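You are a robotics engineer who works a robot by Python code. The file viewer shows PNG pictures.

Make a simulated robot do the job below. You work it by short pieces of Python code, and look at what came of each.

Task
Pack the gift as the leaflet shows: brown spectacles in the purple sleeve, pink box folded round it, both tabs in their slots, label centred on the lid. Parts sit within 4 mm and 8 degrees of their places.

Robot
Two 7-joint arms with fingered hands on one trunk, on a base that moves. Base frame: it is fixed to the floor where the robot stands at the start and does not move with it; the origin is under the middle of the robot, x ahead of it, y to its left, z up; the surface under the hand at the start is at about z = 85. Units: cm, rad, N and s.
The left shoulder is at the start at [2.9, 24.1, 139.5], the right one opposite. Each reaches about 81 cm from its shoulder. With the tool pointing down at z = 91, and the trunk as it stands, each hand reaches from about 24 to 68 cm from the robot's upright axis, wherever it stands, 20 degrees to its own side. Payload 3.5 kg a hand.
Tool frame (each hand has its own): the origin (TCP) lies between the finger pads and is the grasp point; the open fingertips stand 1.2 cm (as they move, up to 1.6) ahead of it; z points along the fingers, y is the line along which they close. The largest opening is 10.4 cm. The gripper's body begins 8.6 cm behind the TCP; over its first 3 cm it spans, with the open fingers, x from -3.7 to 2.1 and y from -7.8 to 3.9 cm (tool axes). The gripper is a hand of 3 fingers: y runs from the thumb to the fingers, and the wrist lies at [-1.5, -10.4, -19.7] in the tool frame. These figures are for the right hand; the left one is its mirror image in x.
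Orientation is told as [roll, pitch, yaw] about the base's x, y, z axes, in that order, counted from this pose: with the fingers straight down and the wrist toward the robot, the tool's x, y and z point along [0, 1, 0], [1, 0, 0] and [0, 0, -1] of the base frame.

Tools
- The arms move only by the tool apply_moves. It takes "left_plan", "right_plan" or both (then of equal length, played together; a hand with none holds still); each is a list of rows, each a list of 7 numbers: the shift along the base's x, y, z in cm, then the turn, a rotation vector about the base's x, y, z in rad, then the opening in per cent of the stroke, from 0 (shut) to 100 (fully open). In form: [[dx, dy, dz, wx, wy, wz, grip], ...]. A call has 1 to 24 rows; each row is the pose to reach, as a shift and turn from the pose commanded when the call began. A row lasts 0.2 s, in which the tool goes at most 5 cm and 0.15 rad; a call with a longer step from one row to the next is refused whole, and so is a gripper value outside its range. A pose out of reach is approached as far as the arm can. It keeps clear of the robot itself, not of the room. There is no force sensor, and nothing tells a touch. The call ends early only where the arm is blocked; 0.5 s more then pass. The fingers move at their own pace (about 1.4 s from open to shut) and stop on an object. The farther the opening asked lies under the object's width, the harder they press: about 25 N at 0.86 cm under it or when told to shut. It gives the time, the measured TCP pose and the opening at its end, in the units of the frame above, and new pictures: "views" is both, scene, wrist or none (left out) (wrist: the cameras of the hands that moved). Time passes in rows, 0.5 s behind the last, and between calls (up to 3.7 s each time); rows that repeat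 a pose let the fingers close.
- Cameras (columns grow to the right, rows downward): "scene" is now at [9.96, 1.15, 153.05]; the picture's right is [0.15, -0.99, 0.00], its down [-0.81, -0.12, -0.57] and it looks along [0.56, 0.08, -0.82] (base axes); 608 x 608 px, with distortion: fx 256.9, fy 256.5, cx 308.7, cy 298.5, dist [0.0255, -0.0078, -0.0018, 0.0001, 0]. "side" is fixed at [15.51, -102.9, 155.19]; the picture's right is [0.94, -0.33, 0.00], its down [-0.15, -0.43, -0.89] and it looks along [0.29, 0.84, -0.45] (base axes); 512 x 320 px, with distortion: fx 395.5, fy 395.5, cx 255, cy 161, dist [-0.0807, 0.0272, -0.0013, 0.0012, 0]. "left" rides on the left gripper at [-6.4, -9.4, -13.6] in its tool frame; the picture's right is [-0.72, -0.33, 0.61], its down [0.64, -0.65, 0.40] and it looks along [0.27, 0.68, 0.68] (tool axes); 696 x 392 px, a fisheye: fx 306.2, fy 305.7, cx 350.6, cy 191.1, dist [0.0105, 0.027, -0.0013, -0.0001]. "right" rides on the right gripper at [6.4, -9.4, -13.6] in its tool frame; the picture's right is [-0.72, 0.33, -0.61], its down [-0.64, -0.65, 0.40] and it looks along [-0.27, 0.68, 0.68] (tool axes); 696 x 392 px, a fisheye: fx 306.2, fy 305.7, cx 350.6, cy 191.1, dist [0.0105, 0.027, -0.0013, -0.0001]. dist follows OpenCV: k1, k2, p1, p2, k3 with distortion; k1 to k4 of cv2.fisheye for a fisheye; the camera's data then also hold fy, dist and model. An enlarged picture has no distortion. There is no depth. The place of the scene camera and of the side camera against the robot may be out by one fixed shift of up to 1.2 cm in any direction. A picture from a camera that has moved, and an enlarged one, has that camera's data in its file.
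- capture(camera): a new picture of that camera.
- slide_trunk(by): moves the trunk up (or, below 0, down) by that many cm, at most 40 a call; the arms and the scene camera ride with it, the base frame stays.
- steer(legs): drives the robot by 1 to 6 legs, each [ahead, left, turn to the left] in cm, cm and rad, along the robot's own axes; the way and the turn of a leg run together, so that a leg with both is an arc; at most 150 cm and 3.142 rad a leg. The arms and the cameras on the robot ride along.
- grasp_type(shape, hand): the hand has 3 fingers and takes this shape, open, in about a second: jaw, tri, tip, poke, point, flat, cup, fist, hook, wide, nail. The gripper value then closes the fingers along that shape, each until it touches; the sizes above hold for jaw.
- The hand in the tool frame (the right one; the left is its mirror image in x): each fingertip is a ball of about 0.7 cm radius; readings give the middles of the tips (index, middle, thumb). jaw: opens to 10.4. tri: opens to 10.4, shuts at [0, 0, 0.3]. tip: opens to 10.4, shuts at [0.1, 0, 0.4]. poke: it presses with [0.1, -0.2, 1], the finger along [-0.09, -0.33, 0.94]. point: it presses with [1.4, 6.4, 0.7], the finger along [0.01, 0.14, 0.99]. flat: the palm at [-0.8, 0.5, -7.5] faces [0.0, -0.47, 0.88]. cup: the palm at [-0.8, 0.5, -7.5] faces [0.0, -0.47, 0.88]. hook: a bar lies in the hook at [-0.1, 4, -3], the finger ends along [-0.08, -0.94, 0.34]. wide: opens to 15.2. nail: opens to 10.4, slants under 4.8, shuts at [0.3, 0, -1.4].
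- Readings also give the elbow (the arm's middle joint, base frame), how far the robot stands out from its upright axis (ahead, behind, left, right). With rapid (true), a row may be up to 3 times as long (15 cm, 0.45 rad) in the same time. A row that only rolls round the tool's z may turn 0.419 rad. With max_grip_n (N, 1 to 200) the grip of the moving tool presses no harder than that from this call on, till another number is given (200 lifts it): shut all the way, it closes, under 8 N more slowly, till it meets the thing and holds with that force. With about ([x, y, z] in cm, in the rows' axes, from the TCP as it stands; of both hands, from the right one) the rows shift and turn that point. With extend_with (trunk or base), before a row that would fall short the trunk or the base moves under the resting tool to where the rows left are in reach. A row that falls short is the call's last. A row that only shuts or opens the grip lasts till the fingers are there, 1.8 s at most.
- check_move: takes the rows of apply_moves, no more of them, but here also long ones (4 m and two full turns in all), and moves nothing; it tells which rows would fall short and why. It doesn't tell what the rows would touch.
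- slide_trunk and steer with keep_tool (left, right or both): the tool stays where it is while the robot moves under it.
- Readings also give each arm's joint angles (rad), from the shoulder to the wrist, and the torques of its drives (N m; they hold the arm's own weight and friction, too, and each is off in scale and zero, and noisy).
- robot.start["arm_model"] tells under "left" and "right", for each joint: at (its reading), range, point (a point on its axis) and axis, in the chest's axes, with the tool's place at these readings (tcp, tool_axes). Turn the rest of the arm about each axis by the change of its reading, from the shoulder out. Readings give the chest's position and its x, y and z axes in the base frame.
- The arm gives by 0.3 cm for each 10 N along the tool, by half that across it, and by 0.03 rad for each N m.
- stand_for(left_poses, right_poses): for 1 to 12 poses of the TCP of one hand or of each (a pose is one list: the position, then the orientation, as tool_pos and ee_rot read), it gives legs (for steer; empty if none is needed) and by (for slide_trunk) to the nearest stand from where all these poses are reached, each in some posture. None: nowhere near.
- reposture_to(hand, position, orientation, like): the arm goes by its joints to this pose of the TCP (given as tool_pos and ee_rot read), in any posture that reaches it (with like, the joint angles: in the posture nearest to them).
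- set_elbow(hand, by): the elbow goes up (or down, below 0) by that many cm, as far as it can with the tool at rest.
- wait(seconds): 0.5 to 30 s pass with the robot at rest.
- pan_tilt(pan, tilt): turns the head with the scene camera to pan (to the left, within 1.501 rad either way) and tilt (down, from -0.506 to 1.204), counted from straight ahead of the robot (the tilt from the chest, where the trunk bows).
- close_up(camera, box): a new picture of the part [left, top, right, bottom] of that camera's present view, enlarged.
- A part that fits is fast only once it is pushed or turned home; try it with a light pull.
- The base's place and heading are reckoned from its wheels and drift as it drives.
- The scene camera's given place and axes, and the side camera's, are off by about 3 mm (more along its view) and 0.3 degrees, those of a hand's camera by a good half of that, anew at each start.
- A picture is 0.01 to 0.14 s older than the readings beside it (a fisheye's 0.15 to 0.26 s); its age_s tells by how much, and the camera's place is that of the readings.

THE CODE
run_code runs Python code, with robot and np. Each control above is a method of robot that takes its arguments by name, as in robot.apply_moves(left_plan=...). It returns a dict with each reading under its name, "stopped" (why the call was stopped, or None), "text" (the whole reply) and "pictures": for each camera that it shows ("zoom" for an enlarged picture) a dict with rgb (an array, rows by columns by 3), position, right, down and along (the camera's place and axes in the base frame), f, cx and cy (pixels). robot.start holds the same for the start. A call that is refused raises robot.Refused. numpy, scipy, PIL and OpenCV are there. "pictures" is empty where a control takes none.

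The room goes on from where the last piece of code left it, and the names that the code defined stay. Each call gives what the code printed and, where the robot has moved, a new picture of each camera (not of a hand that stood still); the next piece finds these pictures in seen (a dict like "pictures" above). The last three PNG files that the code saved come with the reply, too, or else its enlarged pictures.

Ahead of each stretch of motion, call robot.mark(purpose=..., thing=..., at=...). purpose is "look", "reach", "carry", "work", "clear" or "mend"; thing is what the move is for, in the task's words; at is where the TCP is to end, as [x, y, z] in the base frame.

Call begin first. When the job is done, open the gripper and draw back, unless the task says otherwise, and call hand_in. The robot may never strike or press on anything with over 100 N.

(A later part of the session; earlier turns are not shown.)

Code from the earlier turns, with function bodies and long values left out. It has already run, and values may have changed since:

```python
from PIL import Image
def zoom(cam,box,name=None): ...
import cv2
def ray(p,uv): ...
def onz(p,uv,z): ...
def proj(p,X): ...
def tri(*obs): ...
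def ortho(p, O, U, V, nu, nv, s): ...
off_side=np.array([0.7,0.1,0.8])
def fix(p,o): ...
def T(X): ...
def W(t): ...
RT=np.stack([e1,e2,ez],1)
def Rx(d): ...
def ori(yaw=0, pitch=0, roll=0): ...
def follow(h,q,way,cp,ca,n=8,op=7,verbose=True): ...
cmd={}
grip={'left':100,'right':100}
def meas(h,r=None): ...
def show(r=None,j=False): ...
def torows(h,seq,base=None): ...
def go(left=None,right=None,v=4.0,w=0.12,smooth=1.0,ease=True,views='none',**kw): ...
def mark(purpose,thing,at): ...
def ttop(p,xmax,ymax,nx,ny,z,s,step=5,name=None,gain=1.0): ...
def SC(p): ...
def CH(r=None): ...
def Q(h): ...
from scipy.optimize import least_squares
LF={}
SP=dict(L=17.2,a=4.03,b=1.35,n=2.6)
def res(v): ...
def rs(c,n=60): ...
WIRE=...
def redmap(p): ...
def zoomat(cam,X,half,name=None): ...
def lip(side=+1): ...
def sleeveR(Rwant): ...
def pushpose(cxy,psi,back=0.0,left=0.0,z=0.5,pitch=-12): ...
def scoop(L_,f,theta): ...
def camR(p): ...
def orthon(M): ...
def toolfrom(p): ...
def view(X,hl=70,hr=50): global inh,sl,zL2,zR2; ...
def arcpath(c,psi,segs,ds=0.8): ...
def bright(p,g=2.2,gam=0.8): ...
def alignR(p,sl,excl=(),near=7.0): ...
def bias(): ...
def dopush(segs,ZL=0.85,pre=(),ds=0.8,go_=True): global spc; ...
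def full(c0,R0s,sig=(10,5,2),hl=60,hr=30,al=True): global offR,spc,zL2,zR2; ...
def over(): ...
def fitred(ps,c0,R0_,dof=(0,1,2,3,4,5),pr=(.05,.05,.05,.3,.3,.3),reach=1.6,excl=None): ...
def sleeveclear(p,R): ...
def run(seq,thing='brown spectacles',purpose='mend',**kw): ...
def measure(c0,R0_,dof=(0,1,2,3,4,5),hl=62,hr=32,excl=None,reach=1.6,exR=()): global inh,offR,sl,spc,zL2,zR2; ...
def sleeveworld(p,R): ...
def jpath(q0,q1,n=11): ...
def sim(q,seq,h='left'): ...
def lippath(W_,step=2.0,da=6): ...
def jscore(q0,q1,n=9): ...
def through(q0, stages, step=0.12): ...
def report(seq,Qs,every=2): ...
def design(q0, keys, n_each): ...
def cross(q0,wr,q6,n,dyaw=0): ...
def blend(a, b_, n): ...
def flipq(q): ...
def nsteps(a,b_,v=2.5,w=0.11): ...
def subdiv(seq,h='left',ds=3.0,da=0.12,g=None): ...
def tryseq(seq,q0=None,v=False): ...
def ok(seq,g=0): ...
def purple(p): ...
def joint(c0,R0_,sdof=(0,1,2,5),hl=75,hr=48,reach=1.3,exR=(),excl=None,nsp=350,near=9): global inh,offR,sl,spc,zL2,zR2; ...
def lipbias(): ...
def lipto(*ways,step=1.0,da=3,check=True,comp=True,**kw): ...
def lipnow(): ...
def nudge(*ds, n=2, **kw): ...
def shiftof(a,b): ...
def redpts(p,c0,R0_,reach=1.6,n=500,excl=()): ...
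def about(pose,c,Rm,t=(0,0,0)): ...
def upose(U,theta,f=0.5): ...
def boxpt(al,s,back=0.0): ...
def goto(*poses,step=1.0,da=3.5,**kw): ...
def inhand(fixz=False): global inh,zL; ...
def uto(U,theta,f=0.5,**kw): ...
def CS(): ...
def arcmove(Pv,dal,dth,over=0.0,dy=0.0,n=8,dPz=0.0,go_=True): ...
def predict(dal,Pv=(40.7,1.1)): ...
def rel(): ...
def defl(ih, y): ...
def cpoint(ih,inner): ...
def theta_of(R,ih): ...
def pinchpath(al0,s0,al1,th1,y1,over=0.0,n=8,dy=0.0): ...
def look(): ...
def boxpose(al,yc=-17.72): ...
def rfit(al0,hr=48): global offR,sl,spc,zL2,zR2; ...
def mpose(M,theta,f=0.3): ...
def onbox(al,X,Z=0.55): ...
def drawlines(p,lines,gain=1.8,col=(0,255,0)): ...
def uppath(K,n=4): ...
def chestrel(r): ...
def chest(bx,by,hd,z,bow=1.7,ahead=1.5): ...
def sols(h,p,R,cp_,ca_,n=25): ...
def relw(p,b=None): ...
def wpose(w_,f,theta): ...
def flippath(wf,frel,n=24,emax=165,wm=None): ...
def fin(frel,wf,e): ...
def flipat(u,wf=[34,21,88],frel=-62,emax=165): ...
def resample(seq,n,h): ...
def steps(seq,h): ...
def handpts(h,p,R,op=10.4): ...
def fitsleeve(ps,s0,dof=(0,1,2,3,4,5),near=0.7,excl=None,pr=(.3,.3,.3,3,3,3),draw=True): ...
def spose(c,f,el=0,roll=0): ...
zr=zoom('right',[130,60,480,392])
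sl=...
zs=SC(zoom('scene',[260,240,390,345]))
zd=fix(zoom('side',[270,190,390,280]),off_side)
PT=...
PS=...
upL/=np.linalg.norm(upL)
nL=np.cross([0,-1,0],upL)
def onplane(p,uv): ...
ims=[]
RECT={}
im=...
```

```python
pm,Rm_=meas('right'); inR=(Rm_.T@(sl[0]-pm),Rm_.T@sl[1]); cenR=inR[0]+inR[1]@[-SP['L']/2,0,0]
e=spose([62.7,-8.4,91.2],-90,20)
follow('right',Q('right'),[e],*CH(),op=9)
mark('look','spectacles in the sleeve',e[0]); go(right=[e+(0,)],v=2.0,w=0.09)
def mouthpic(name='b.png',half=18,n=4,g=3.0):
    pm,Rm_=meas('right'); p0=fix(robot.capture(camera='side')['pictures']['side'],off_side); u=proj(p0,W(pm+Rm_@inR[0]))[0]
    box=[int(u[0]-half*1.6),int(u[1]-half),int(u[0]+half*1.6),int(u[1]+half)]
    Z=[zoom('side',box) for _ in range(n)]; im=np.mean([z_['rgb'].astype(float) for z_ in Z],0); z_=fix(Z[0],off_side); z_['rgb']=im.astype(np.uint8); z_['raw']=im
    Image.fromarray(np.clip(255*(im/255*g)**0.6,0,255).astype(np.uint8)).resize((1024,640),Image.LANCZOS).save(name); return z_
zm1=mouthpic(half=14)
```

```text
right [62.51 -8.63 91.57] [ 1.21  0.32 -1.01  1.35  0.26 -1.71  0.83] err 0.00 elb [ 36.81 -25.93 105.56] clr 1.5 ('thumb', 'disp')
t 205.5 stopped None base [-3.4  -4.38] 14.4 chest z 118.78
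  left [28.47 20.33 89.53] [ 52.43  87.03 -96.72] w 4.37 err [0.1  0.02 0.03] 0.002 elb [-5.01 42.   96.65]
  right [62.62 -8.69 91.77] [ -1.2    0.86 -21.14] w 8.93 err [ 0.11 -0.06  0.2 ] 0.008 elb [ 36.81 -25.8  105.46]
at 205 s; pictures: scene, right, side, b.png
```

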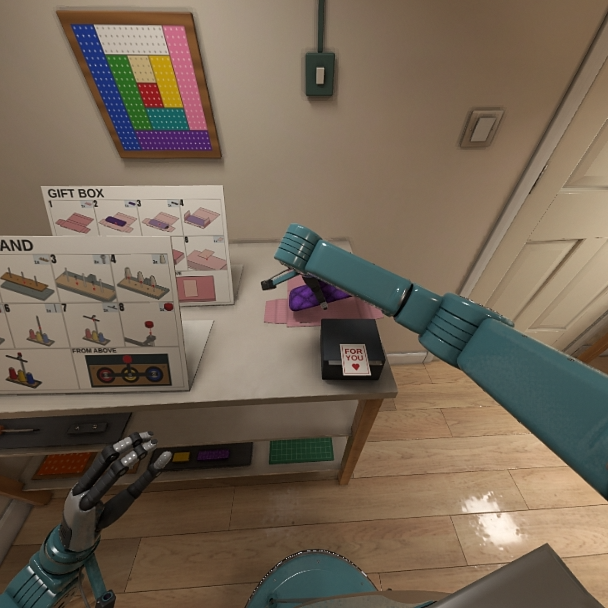

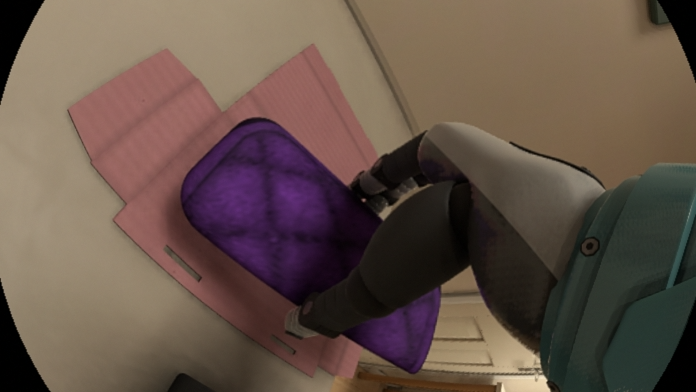

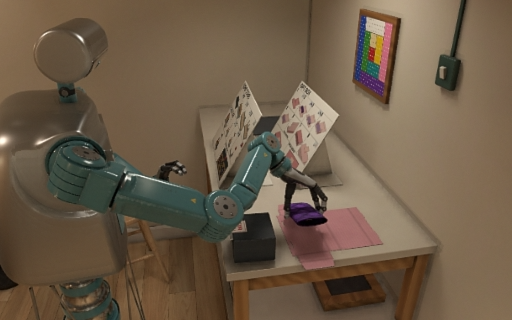

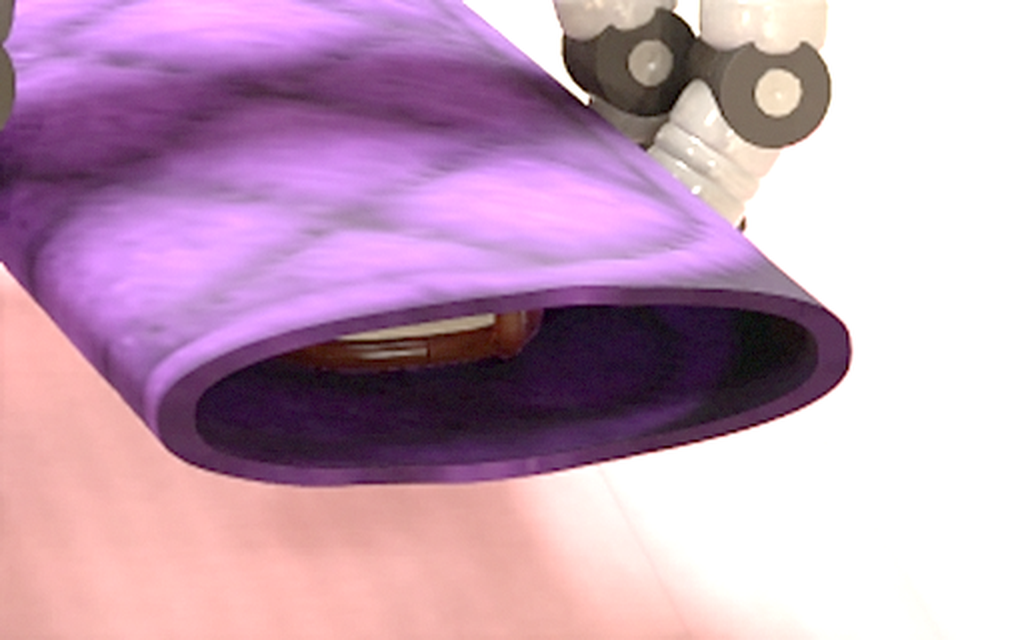

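```python
pm,Rm_=meas('right'); slm=(pm+Rm_@inR[0],Rm_@inR[1]); print(slm[1])
outer=np.array([(160,410),(180,457),(240,479),(330,486),(480,480),(600,462),(720,432),(810,398),(851,345),(835,313),(760,292),(600,287),(450,298),(300,322),(200,355)])/2-0.25
inner=np.array([(195,410),(215,447),(280,467),(400,468),(520,457),(640,437),(740,408),(818,345),(780,317),(700,306),(580,305),(450,315),(320,337),(230,370)])/2-0.25
from scipy.spatial import ConvexHull
def ringpts(a,b,n,x=0):
    t_=np.linspace(0,2*np.pi,200); return np.c_[np.full(200,x),a*np.sign(np.cos(t_))*np.abs(np.cos(t_))**(2/n),b*np.sign(np.sin(t_))*np.abs(np.sin(t_))**(2/n)]
def fres(u):
    z_=fix(zm1,u[0]*zm1['right']+u[1]*zm1['down']); Rm=slm[1]@Rx(u[2]); out=[]
    for (a,b),pts_ in ((u[3:5],outer),(u[5:7],inner)):
        eq=ConvexHull(proj(z_,W(ringpts(a,b,u[7])@Rm.T+slm[0]))).equations; out.append((pts_@eq[:,:2].T+eq[:,2]).max(1))
    return np.concatenate(out)
s=least_squares(fres,[0.1,0.1,0,4.2,1.17,3.8,0.95,2.3],loss='soft_l1'); print(np.round(s.x,3),np.abs(s.fun).mean())
u=s.x; z_=fix(zm1,u[0]*zm1['right']+u[1]*zm1['down']); RmS=slm[1]@Rx(u[2])
def insleeve(uv,zh):
    o=RmS.T@(T(z_['position'])-slm[0]); v=RmS.T@(RT.T@ray(z_,np.array(uv)/2-0.25)[0]); return o+v*(zh-o[2])/v[2]
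for zh in (-0.75,-0.6,-0.5,-0.4): print(zh,'hinge foot',insleeve((512,342),zh),'rim',insleeve((400,355),zh),insleeve((310,355),zh))
ims=[]
for d,dy,zh in ((2.3,0,-0.52),(3.0,0,-0.7)):
    im=np.ascontiguousarray(np.array(Image.open('b.png')))
    for w_ in WIRE:
        X=(np.array(w_)+[-6.65-d,dy,zh])@RmS.T+slm[0]; uv=(proj(z_,W(X))+0.25)*2; cv2.polylines(im,[np.round(uv*8).astype(np.int32)],False,(0,255,0),1,cv2.LINE_AA,3)
    ims.append(im[230:520,120:900])
Image.fromarray(np.vstack(ims)).save('a.png')
```

```text
[[-0.    1.   -0.  ]
 [-0.94 -0.    0.35]
 [ 0.35  0.    0.94]]
[ 0.21 -0.56 -0.05  4.24  1.11  3.81  0.89  2.28] 1.1615807719214435
-0.75 hinge foot [-4.25  1.41 -0.75] rim [-4.21 -0.03 -0.75] [-4.63 -1.05 -0.75]
-0.6 hinge foot [-3.74  1.25 -0.6 ] rim [-3.7  -0.18 -0.6 ] [-4.12 -1.19 -0.6 ]
-0.5 hinge foot [-3.4   1.15 -0.5 ] rim [-3.36 -0.28 -0.5 ] [-3.77 -1.29 -0.5 ]
-0.4 hinge foot [-3.06  1.04 -0.4 ] rim [-3.02 -0.38 -0.4 ] [-3.43 -1.39 -0.4 ]
at 205 s; pictures: a.png
```

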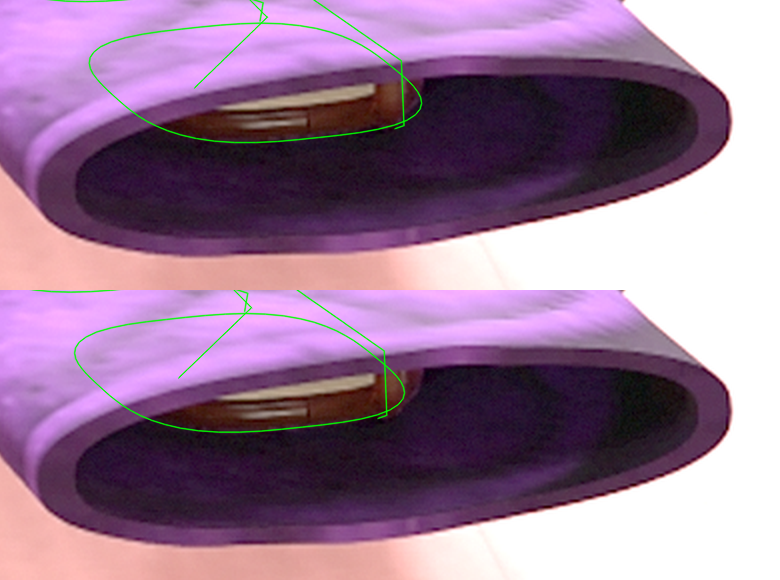

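```python
V1=(z_,slm[0].copy(),RmS.copy())
e=spose([62.7,-8.4,93.2],-106,30)
follow('right',Q('right'),[e],*CH(),op=9); print(robot.check_move(right_plan=torows('right',[e+(0,)]))['text'][:120])
mark('look','spectacles in the sleeve',e[0]); go(right=[e+(0,)],v=2.0,w=0.09)
zm2=mouthpic(half=14)
```

```text
right [62.47 -8.5  93.61] [ 1.35  0.09 -1.07  0.96  0.17 -1.88  0.91] err 0.00 elb [ 37.35 -18.78 108.92] clr 2.5 ('thumb', 'disp')
every row is in reach
right fingertips at the last pose, as now bent (base frame): [[64.7, -20.0, 93.0], [63.8, -21.2, 9
t 207.0 stopped None base [-3.4  -4.38] 14.4 chest z 118.78
  left [28.46 20.32 89.53] [ 52.43  87.03 -96.72] w 4.37 err [0.1  0.01 0.03] 0.002 elb [-5.01 42.   96.65]
  right [62.56 -8.48 93.61] [-16.73   1.09 -30.88] w 8.85 err [0.09 0.02 0.  ] 0.005 elb [ 37.5  -18.78 108.54]
at 207 s; pictures: scene, right, side, b.png
```

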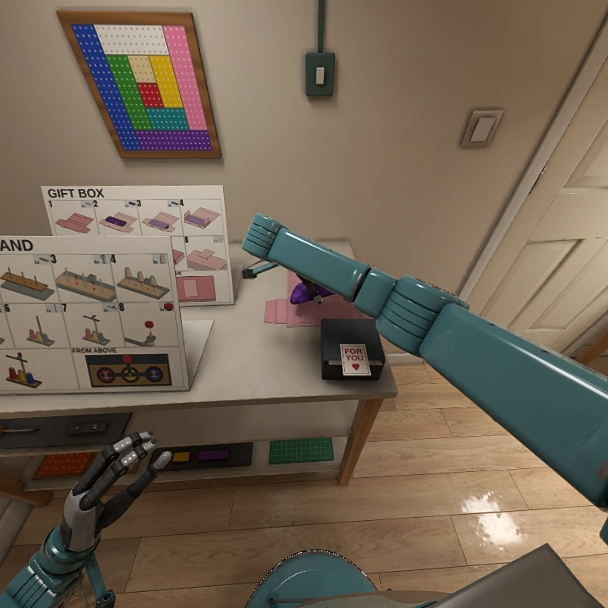

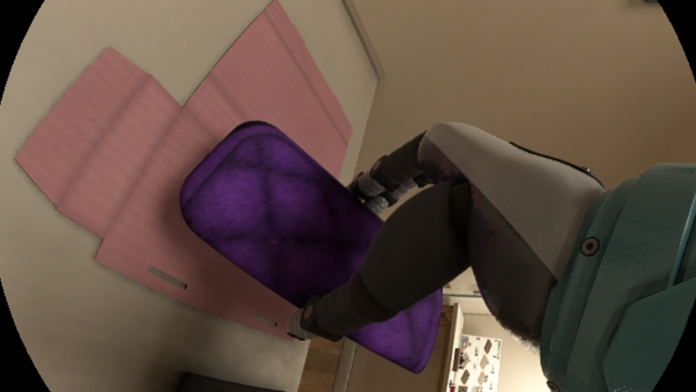

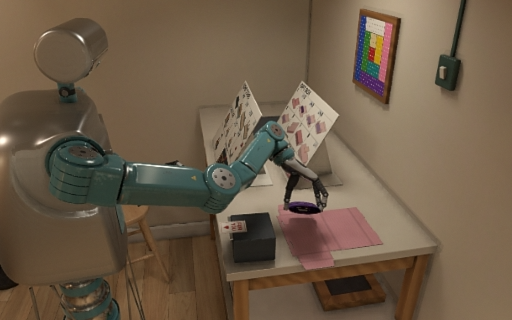

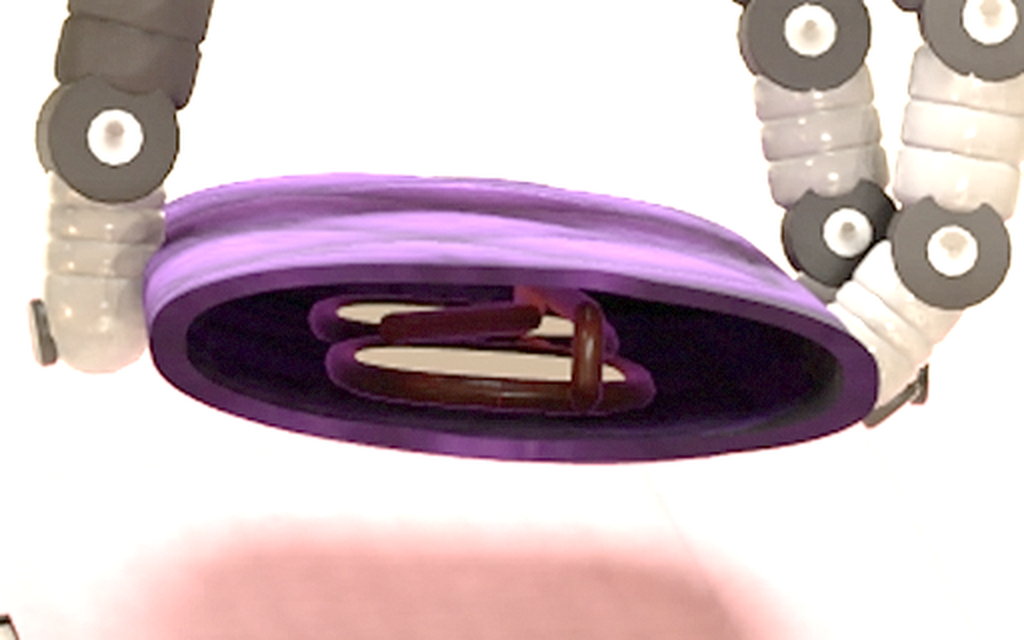

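```python
pm,Rm_=meas('right'); slm=(pm+Rm_@inR[0],Rm_@inR[1])
outer=np.array([(149,335),(165,380),(220,413),(320,441),(450,457),(600,463),(740,450),(840,428),(879,385),(862,343),(800,310),(700,285),(560,267),(420,263),(290,271),(190,295)])/2-0.25
inner=np.array([(187,338),(205,372),(280,404),(400,428),(520,437),(640,440),(750,428),(838,385),(820,352),(740,316),(640,296),(520,285),(400,284),(290,293),(215,312)])/2-0.25
zm1_=zm1; zm1=zm2
s=least_squares(fres,[0.1,0.1,0,4.2,1.17,3.8,0.95,2.3],loss='soft_l1'); print(np.round(s.x,3),np.abs(s.fun).mean()); u=s.x
V2=(fix(zm2,u[0]*zm2['right']+u[1]*zm2['down']),slm[0].copy(),slm[1]@Rx(u[2]))
def rayS(V,uv): return V[2].T@(T(V[0]['position'])-V[1]),V[2].T@(RT.T@ray(V[0],np.array(uv)/2-0.25)[0])
def triS(*obs):
    A=np.zeros((3,3));b=np.zeros(3)
    for o,v in obs: M=np.eye(3)-np.outer(v,v); A+=M; b+=M@o
    X=np.linalg.solve(A,b); return X,[np.linalg.norm(np.cross(X-o,v)) for o,v in obs]
print(rayS(V1,(512,342))[1],rayS(V2,(588,398))[1])
print('hinge foot',triS(rayS(V1,(512,342)),rayS(V2,(588,398))))
print('rim front ',triS(rayS(V1,(400,355)),rayS(V2,(480,393))))
for d,dy,zh in ((3.2,0.1,-0.5),):
  ims=[]
  for V in (V1,V2):
    im=np.ascontiguousarray(np.array(Image.fromarray(np.clip(255*(V[0]['raw']/255*4)**0.6,0,255).astype(np.uint8)).resize((1024,640),Image.LANCZOS)))
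    for w_ in WIRE:
        X=(np.array(w_)+[-6.65-d,dy,zh])@V[2].T+V[1]; uv=(proj(V[0],W(X))+0.25)*2; cv2.polylines(im,[np.round(uv*8).astype(np.int32)],False,(0,255,0),1,cv2.LINE_AA,3)
    ims.append(im[230:520,120:900])
  Image.fromarray(np.vstack(ims)).save('a.png')
Image.fromarray(np.clip(RECT['3'][300:450,420:600]*1.6,0,255).astype(np.uint8)).resize((1080,900),Image.BICUBIC).save('b.png')
```

```text
[ 0.15 -0.33 -0.01  4.24  1.14  3.77  0.88  2.17] 0.5424675230176059
[-0.92  0.28 -0.27] [-1.    0.05 -0.07]
hinge foot (array([-3.42,  1.12, -0.55]), [np.float64(0.0577805249317727), np.float64(0.05778052493177647)])
rim front  (array([-3.7 , -0.19, -0.61]), [np.float64(0.014230793762043432), np.float64(0.014230793762044506)])
at 207 s; pictures: a.png, b.png
```

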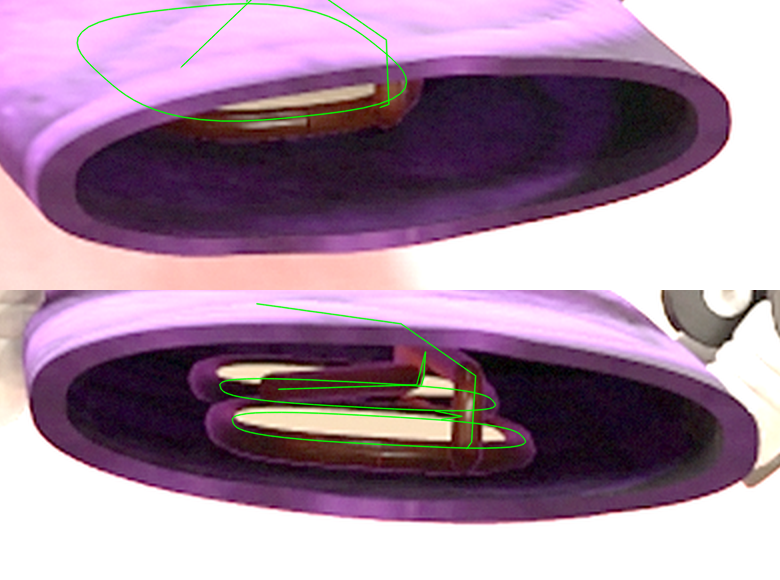

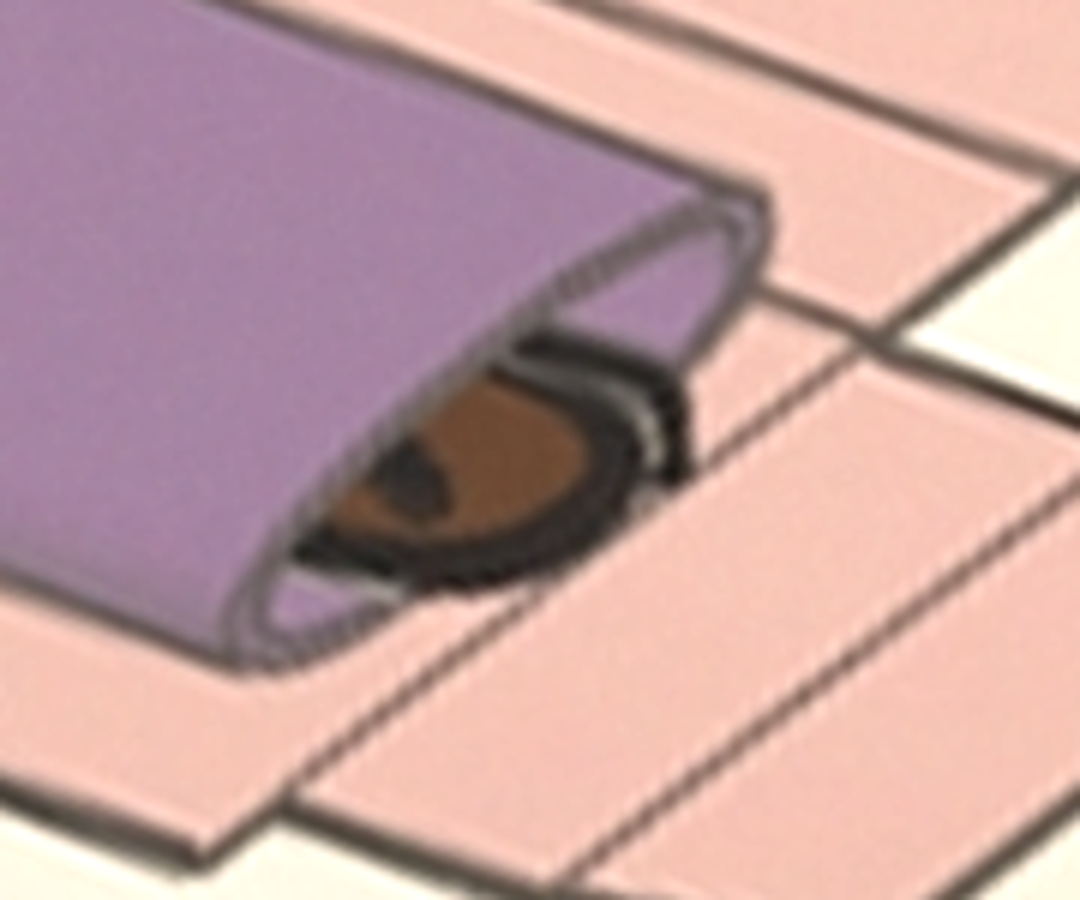

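```python
zA=zoom('scene',[0,245,100,345]); zB=zoom('scene',[80,245,180,345]); zC=zoom('scene',[0,295,100,395]); zD=zoom('scene',[80,295,180,395])
Image.fromarray(np.vstack([np.hstack([bright(zA,1.2),bright(zB,1.2)]),np.hstack([bright(zC,1.2),bright(zD,1.2)])])).save('a.png')
zE=zoom('scene',[50,185,150,245]); zF=zoom('scene',[130,185,230,285])
Image.fromarray(np.hstack([bright(zE,1.3),bright(zF,1.3)])).save('b.png')
```

```text
at 207 s; pictures: a.png, b.png
```

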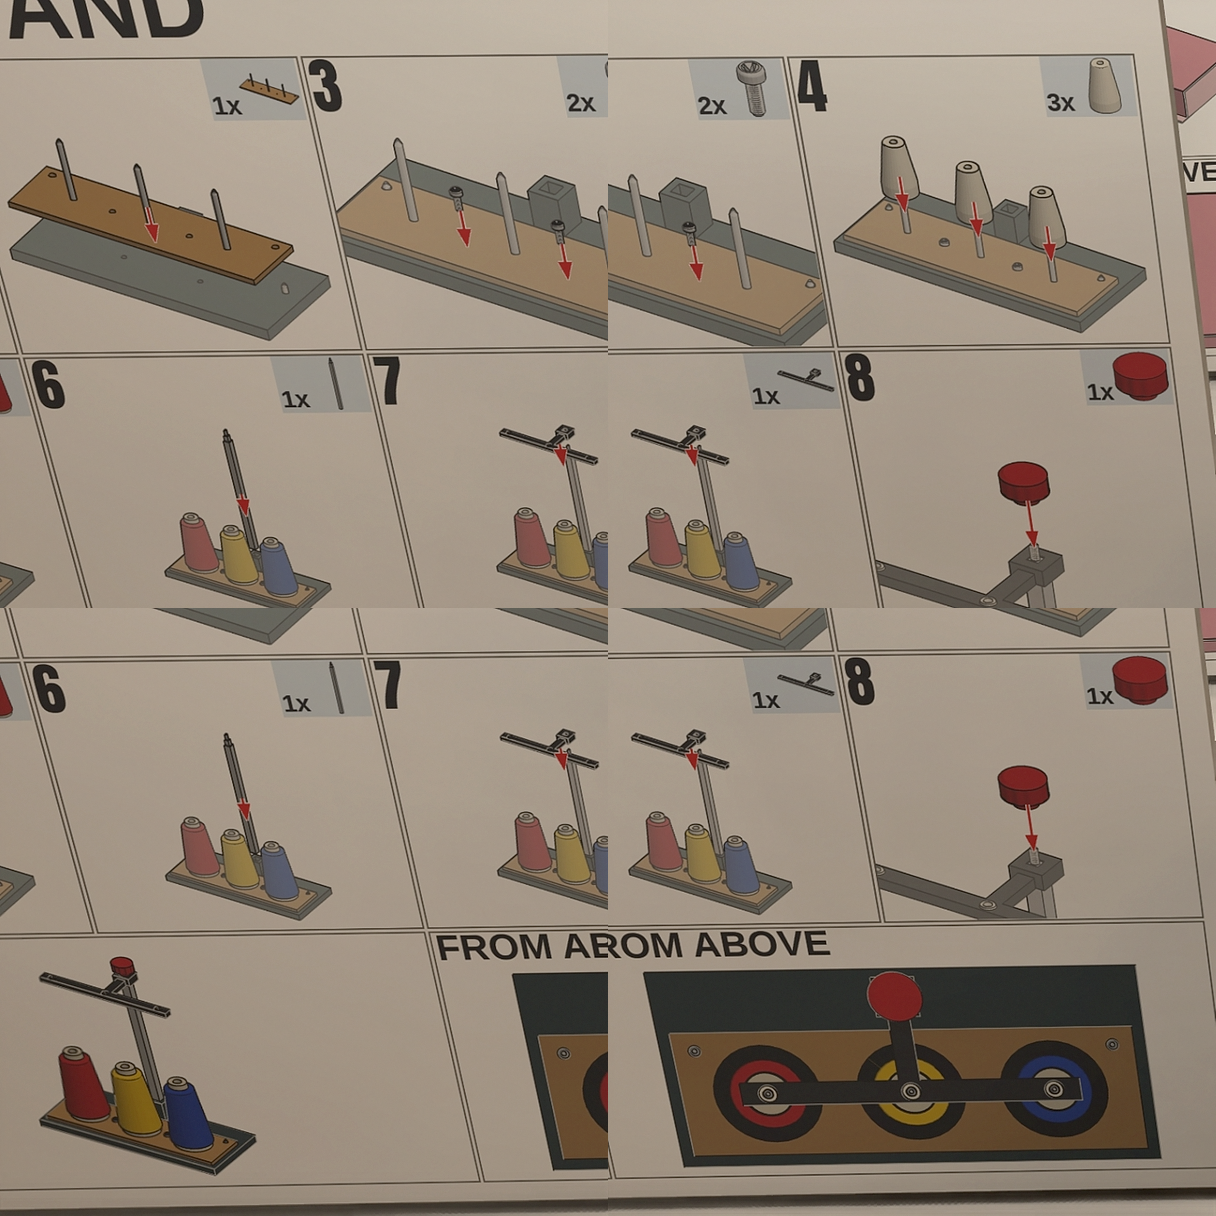

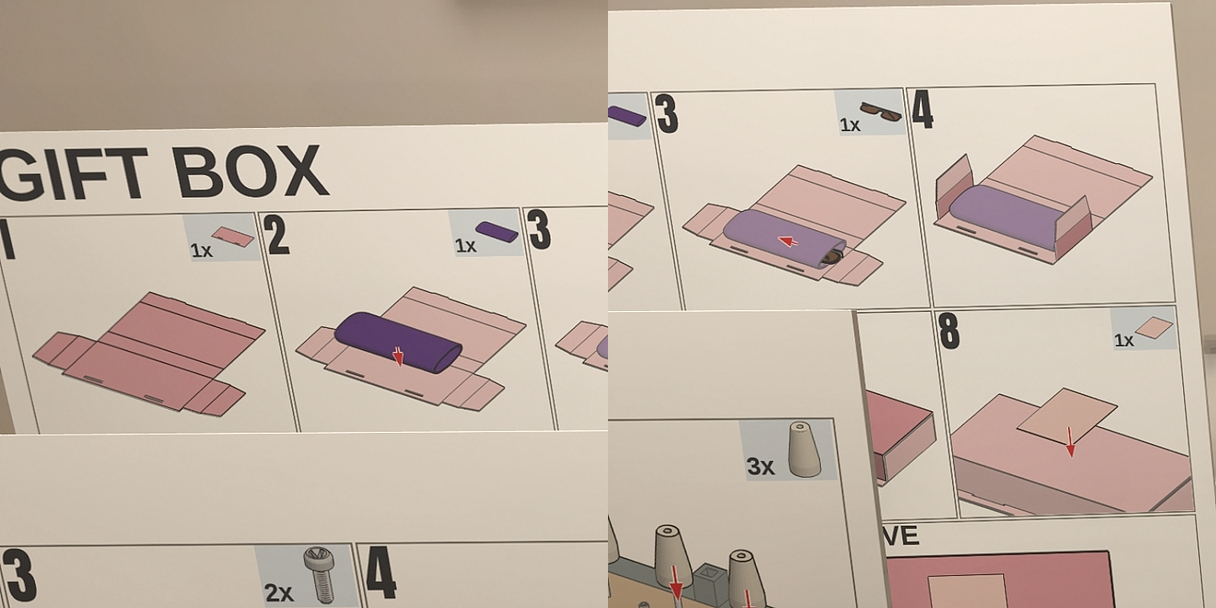

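```python
z2=zoom('right',[0,0,392,392]); Image.fromarray(bright(z2,1.3)).save('a.png')
def corner(p,uv,w=6):
    g=cv2.cvtColor(p['rgb'],cv2.COLOR_RGB2LAB)[...,1].astype(np.float32); c=np.array([[uv]],np.float32)
    return cv2.cornerSubPix(g,c,(w,w),(-1,-1),(3,40,0.01))[0,0]
for k in ('lipL','wL0','flLb','farL','s1a','s1c','wLf'):
    X=onz(zr,PT[k],85.1); u=proj(z2,X)[0]; print(k,np.round(u,1))
```

```text
lipL [164.3 395.4]
wL0 [175.6 380.4]
flLb [166.1 239.1]
farL [298.3 223.7]
s1a [216.  397.3]
s1c [246.2 403.2]
wLf [119.  361.5]
at 207 s; pictures: a.png
```

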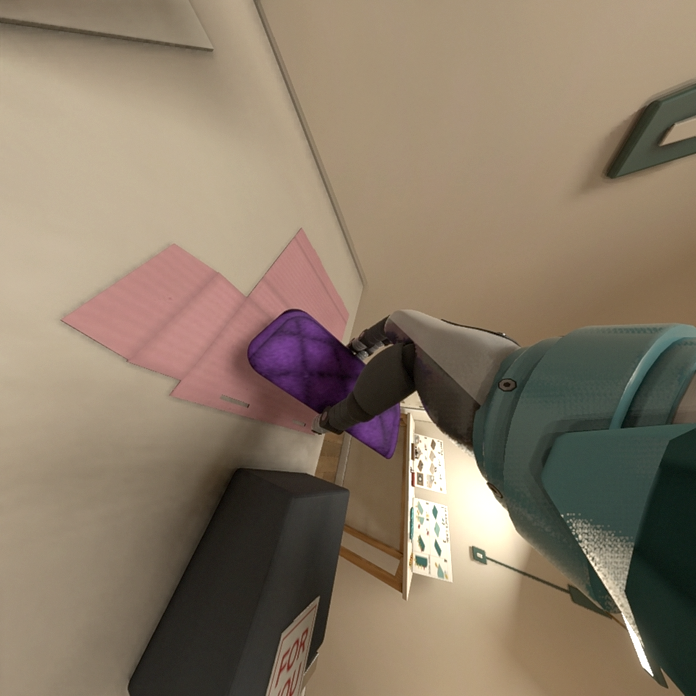

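```python
import inspect
show()
print(inR, cenR)
print(SP)
```

```text
t 207.0 stopped None base [-3.4  -4.38] 14.4 chest z 118.78
  left [28.46 20.32 89.53] [ 52.43  87.03 -96.72] w 4.37 err [0.1  0.01 0.03] 0.002 elb [-5.01 42.   96.65]
  right [62.56 -8.48 93.61] [-16.73   1.09 -30.88] w 8.85 err [0.09 0.02 0.  ] 0.005 elb [ 37.5  -18.78 108.54]
(array([-8.42,  0.38,  0.38]), array([[-1.  ,  0.02, -0.01],
       [ 0.02,  1.  ,  0.01],
       [ 0.01,  0.01, -1.  ]])) [0.35 0.18 0.27]
{'L': np.float64(17.54635391160306), 'a': np.float64(4.2260956495188475), 'b': np.float64(1.1727800423881543), 'n': np.float64(2.2822618600501343)}
at 207 s; pictures: none, as the robot has not moved
```

```python
from PIL import Image
ps_=robot.capture(camera='scene')['pictures']['scene']
pr_=robot.capture(camera='right')['pictures']['right']
pd_=robot.capture(camera='side')['pictures']['side']
Image.fromarray(ps_['rgb']).resize((1216,1216),Image.LANCZOS).save('a.png')
Image.fromarray(pr_['rgb']).resize((1392,784),Image.LANCZOS).save('b.png')
Image.fromarray(pd_['rgb']).resize((1024,640),Image.LANCZOS).save('c.png')
print(cmd.keys(), cmd['right'], grip)
print(ori(0,0,0))
print(spose(np.array([62.78,-8.7,90]),-90,0,0))
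```

```text
dict_keys(['left', 'right']) (array([62.47, -8.5 , 93.61]), array([[ 0.26,  0.96, -0.14],
       [ 0.82, -0.29, -0.49],
       [-0.51,  0.02, -0.86]])) {'left': 42, 'right': np.float64(0.0)}
[[ 0.  1.  0.]
 [ 1.  0.  0.]
 [ 0.  0. -1.]]
(array([62.59, -9.04, 90.27]), array([[ 0.02,  1.  ,  0.01],
       [ 1.  , -0.02, -0.01],
       [-0.01,  0.01, -1.  ]]))
at 207 s; pictures: a.png, b.png, c.png
```

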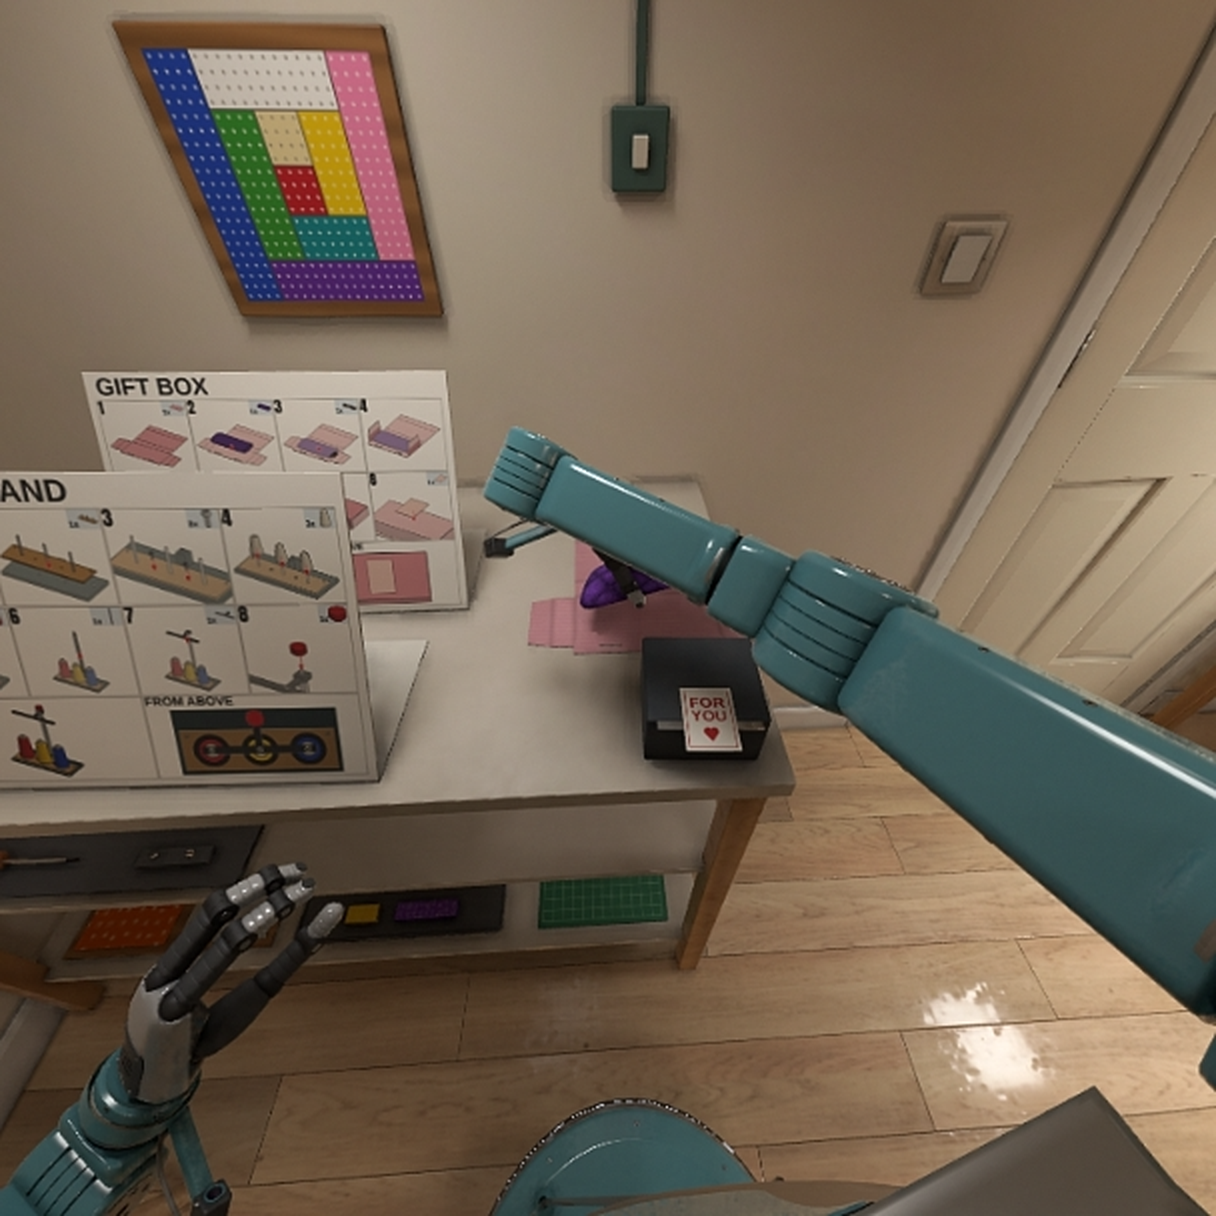

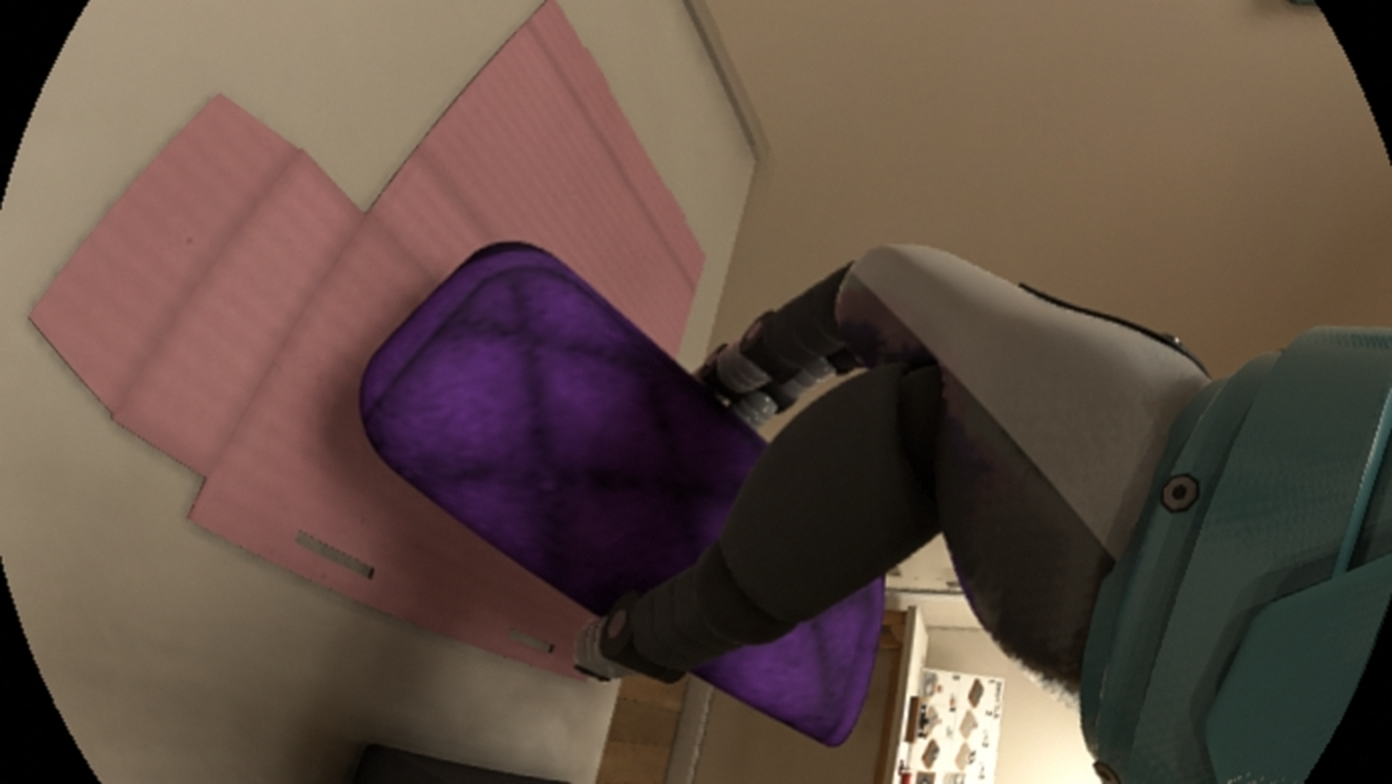

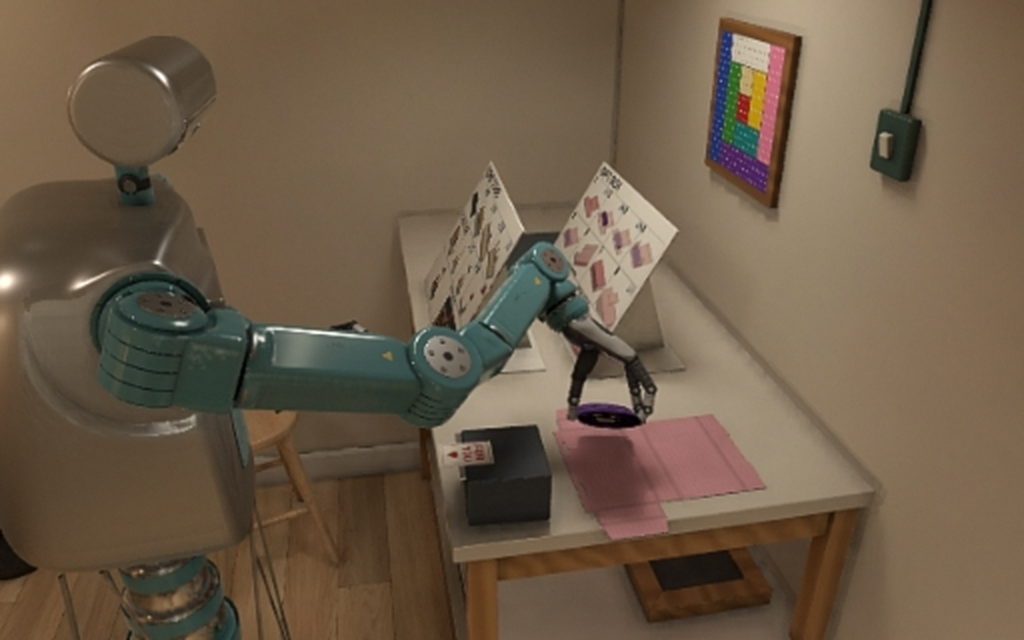

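```python
import os
print(type(LF), getattr(LF,'shape',None), type(RECT), getattr(RECT,'shape',None) if not isinstance(RECT,dict) else RECT.keys())
if isinstance(LF,dict): print(LF.keys())
print(os.listdir('pics')[:10], len(os.listdir('pics')))
print(open('now.json').read()[:300] if False else '')
```

```text
<class 'dict'> None <class 'dict'> dict_keys(['2', '3', '8'])
dict_keys(['2', '3', '4', '8'])
['011_zoom.png', '171_side.png', '424_side.png', '753_left.json', '321_left.json', '459_right.png', '001_scene.png', '576_scene.json', '458_zoom.json', '786_zoom.png'] 1618
at 207 s; pictures: none, as the robot has not moved
```

```python
for k in LF: 
    a=LF[k]; print(k,type(a), a['rgb'].shape if isinstance(a,dict) else getattr(a,'shape',None))
z=zoom('scene',[160,220,245,310],'a.png')
z=zoom('side',[275,75,345,170],'b.png')
ims=[(LF[k]['rgb'] if isinstance(LF[k],dict) else LF[k]) for k in ('4','8')]
Image.fromarray(np.hstack([np.array(Image.fromarray(i).resize((700,700))) for i in ims])).save('c.png')
```

```text
2 <class 'dict'> (608, 608, 3)
3 <class 'dict'> (608, 608, 3)
4 <class 'dict'> (608, 608, 3)
8 <class 'dict'> (608, 608, 3)
at 207 s; pictures: a.png, b.png, c.png
```

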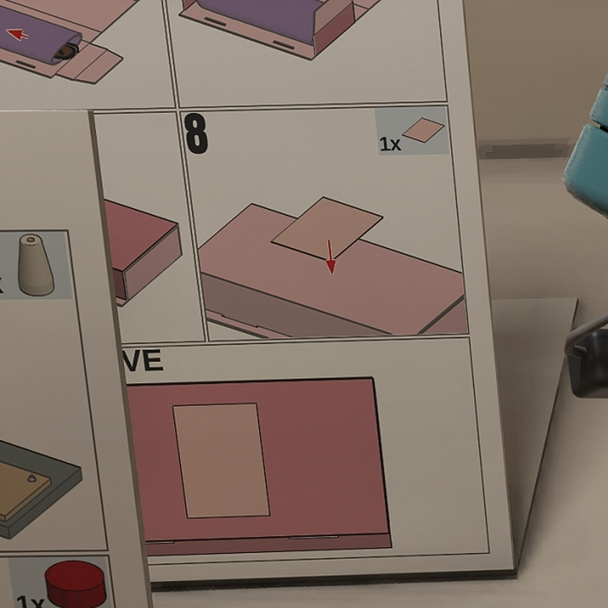

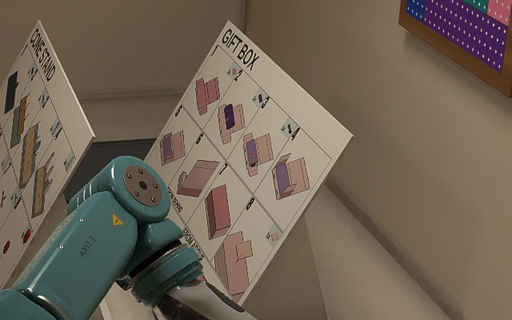

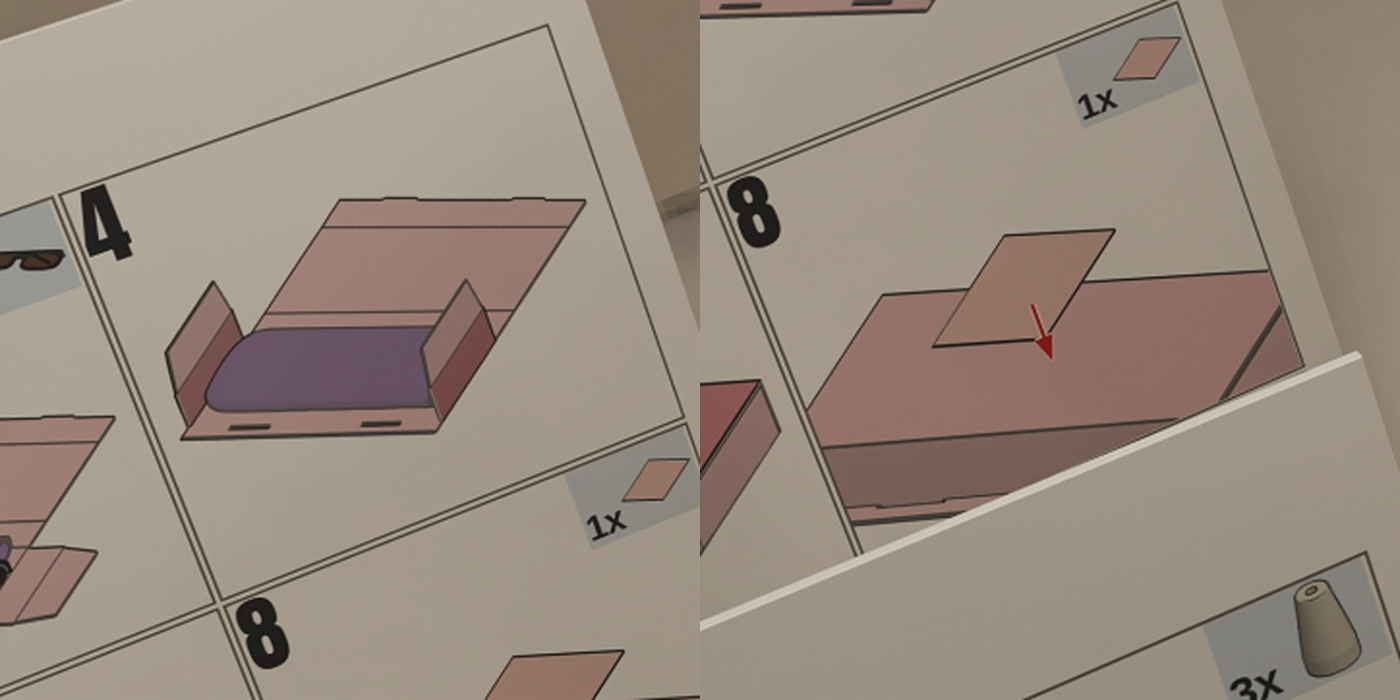

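```python
zA=zoom('right',[10,20,330,340],'a.png'); print(zA['rgb'].shape, zA['f'], T(zA['position']), T(zr['position']), zr['rgb'].shape)
BL={'lipL':(57.1,0.81),'wL0':(58.2,0.81),'wLf':(58.2,3.7),'flLf':(59.0,6.6),'flLb':(66.6,6.6),'wLb':(67.35,3.7),'wL1':(67.35,0.81),'farL':(83.1,0.85)}
for k,v_ in BL.items(): print(k,proj(zA,W([v_[0],v_[1],85.1]))[0].round(1), proj(zr,W([v_[0],v_[1],85.1]))[0].round(1), PT.get(k))
Image.fromarray(bright(zA,1.3)).resize((zA['rgb'].shape[1]*2,zA['rgb'].shape[0]*2),Image.LANCZOS).save('a.png')
Image.fromarray(bright(zr,1.3)).resize((zr['rgb'].shape[1]*2,zr['rgb'].shape[0]*2),Image.LANCZOS).save('b.png')
```

```text
(696, 696, 3) 162.3 [ 56.93   6.3  101.69] [ 53.    -1.37 102.18] (696, 696, 3)
lipL [164.4 395.6] [ 80.1 348.5] (80, 348)
wL0 [175.9 380.7] [111.3 320.9] (111, 320)
wLf [119.1 362.3] [ 19.5 261.5] (20, 260)
flLf [ 48.3 320. ] [-53.8 178. ] None
flLb [166.4 240. ] [152.1  79.2] (152, 78)
wLb [213.3 269.9] [226. 124.] (228, 124)
wL1 [241.9 295.5] [280.5 170.9] None
farL [297.6 223.1] [411.3  54.2] (413, 55)
at 207 s; pictures: a.png, b.png
```

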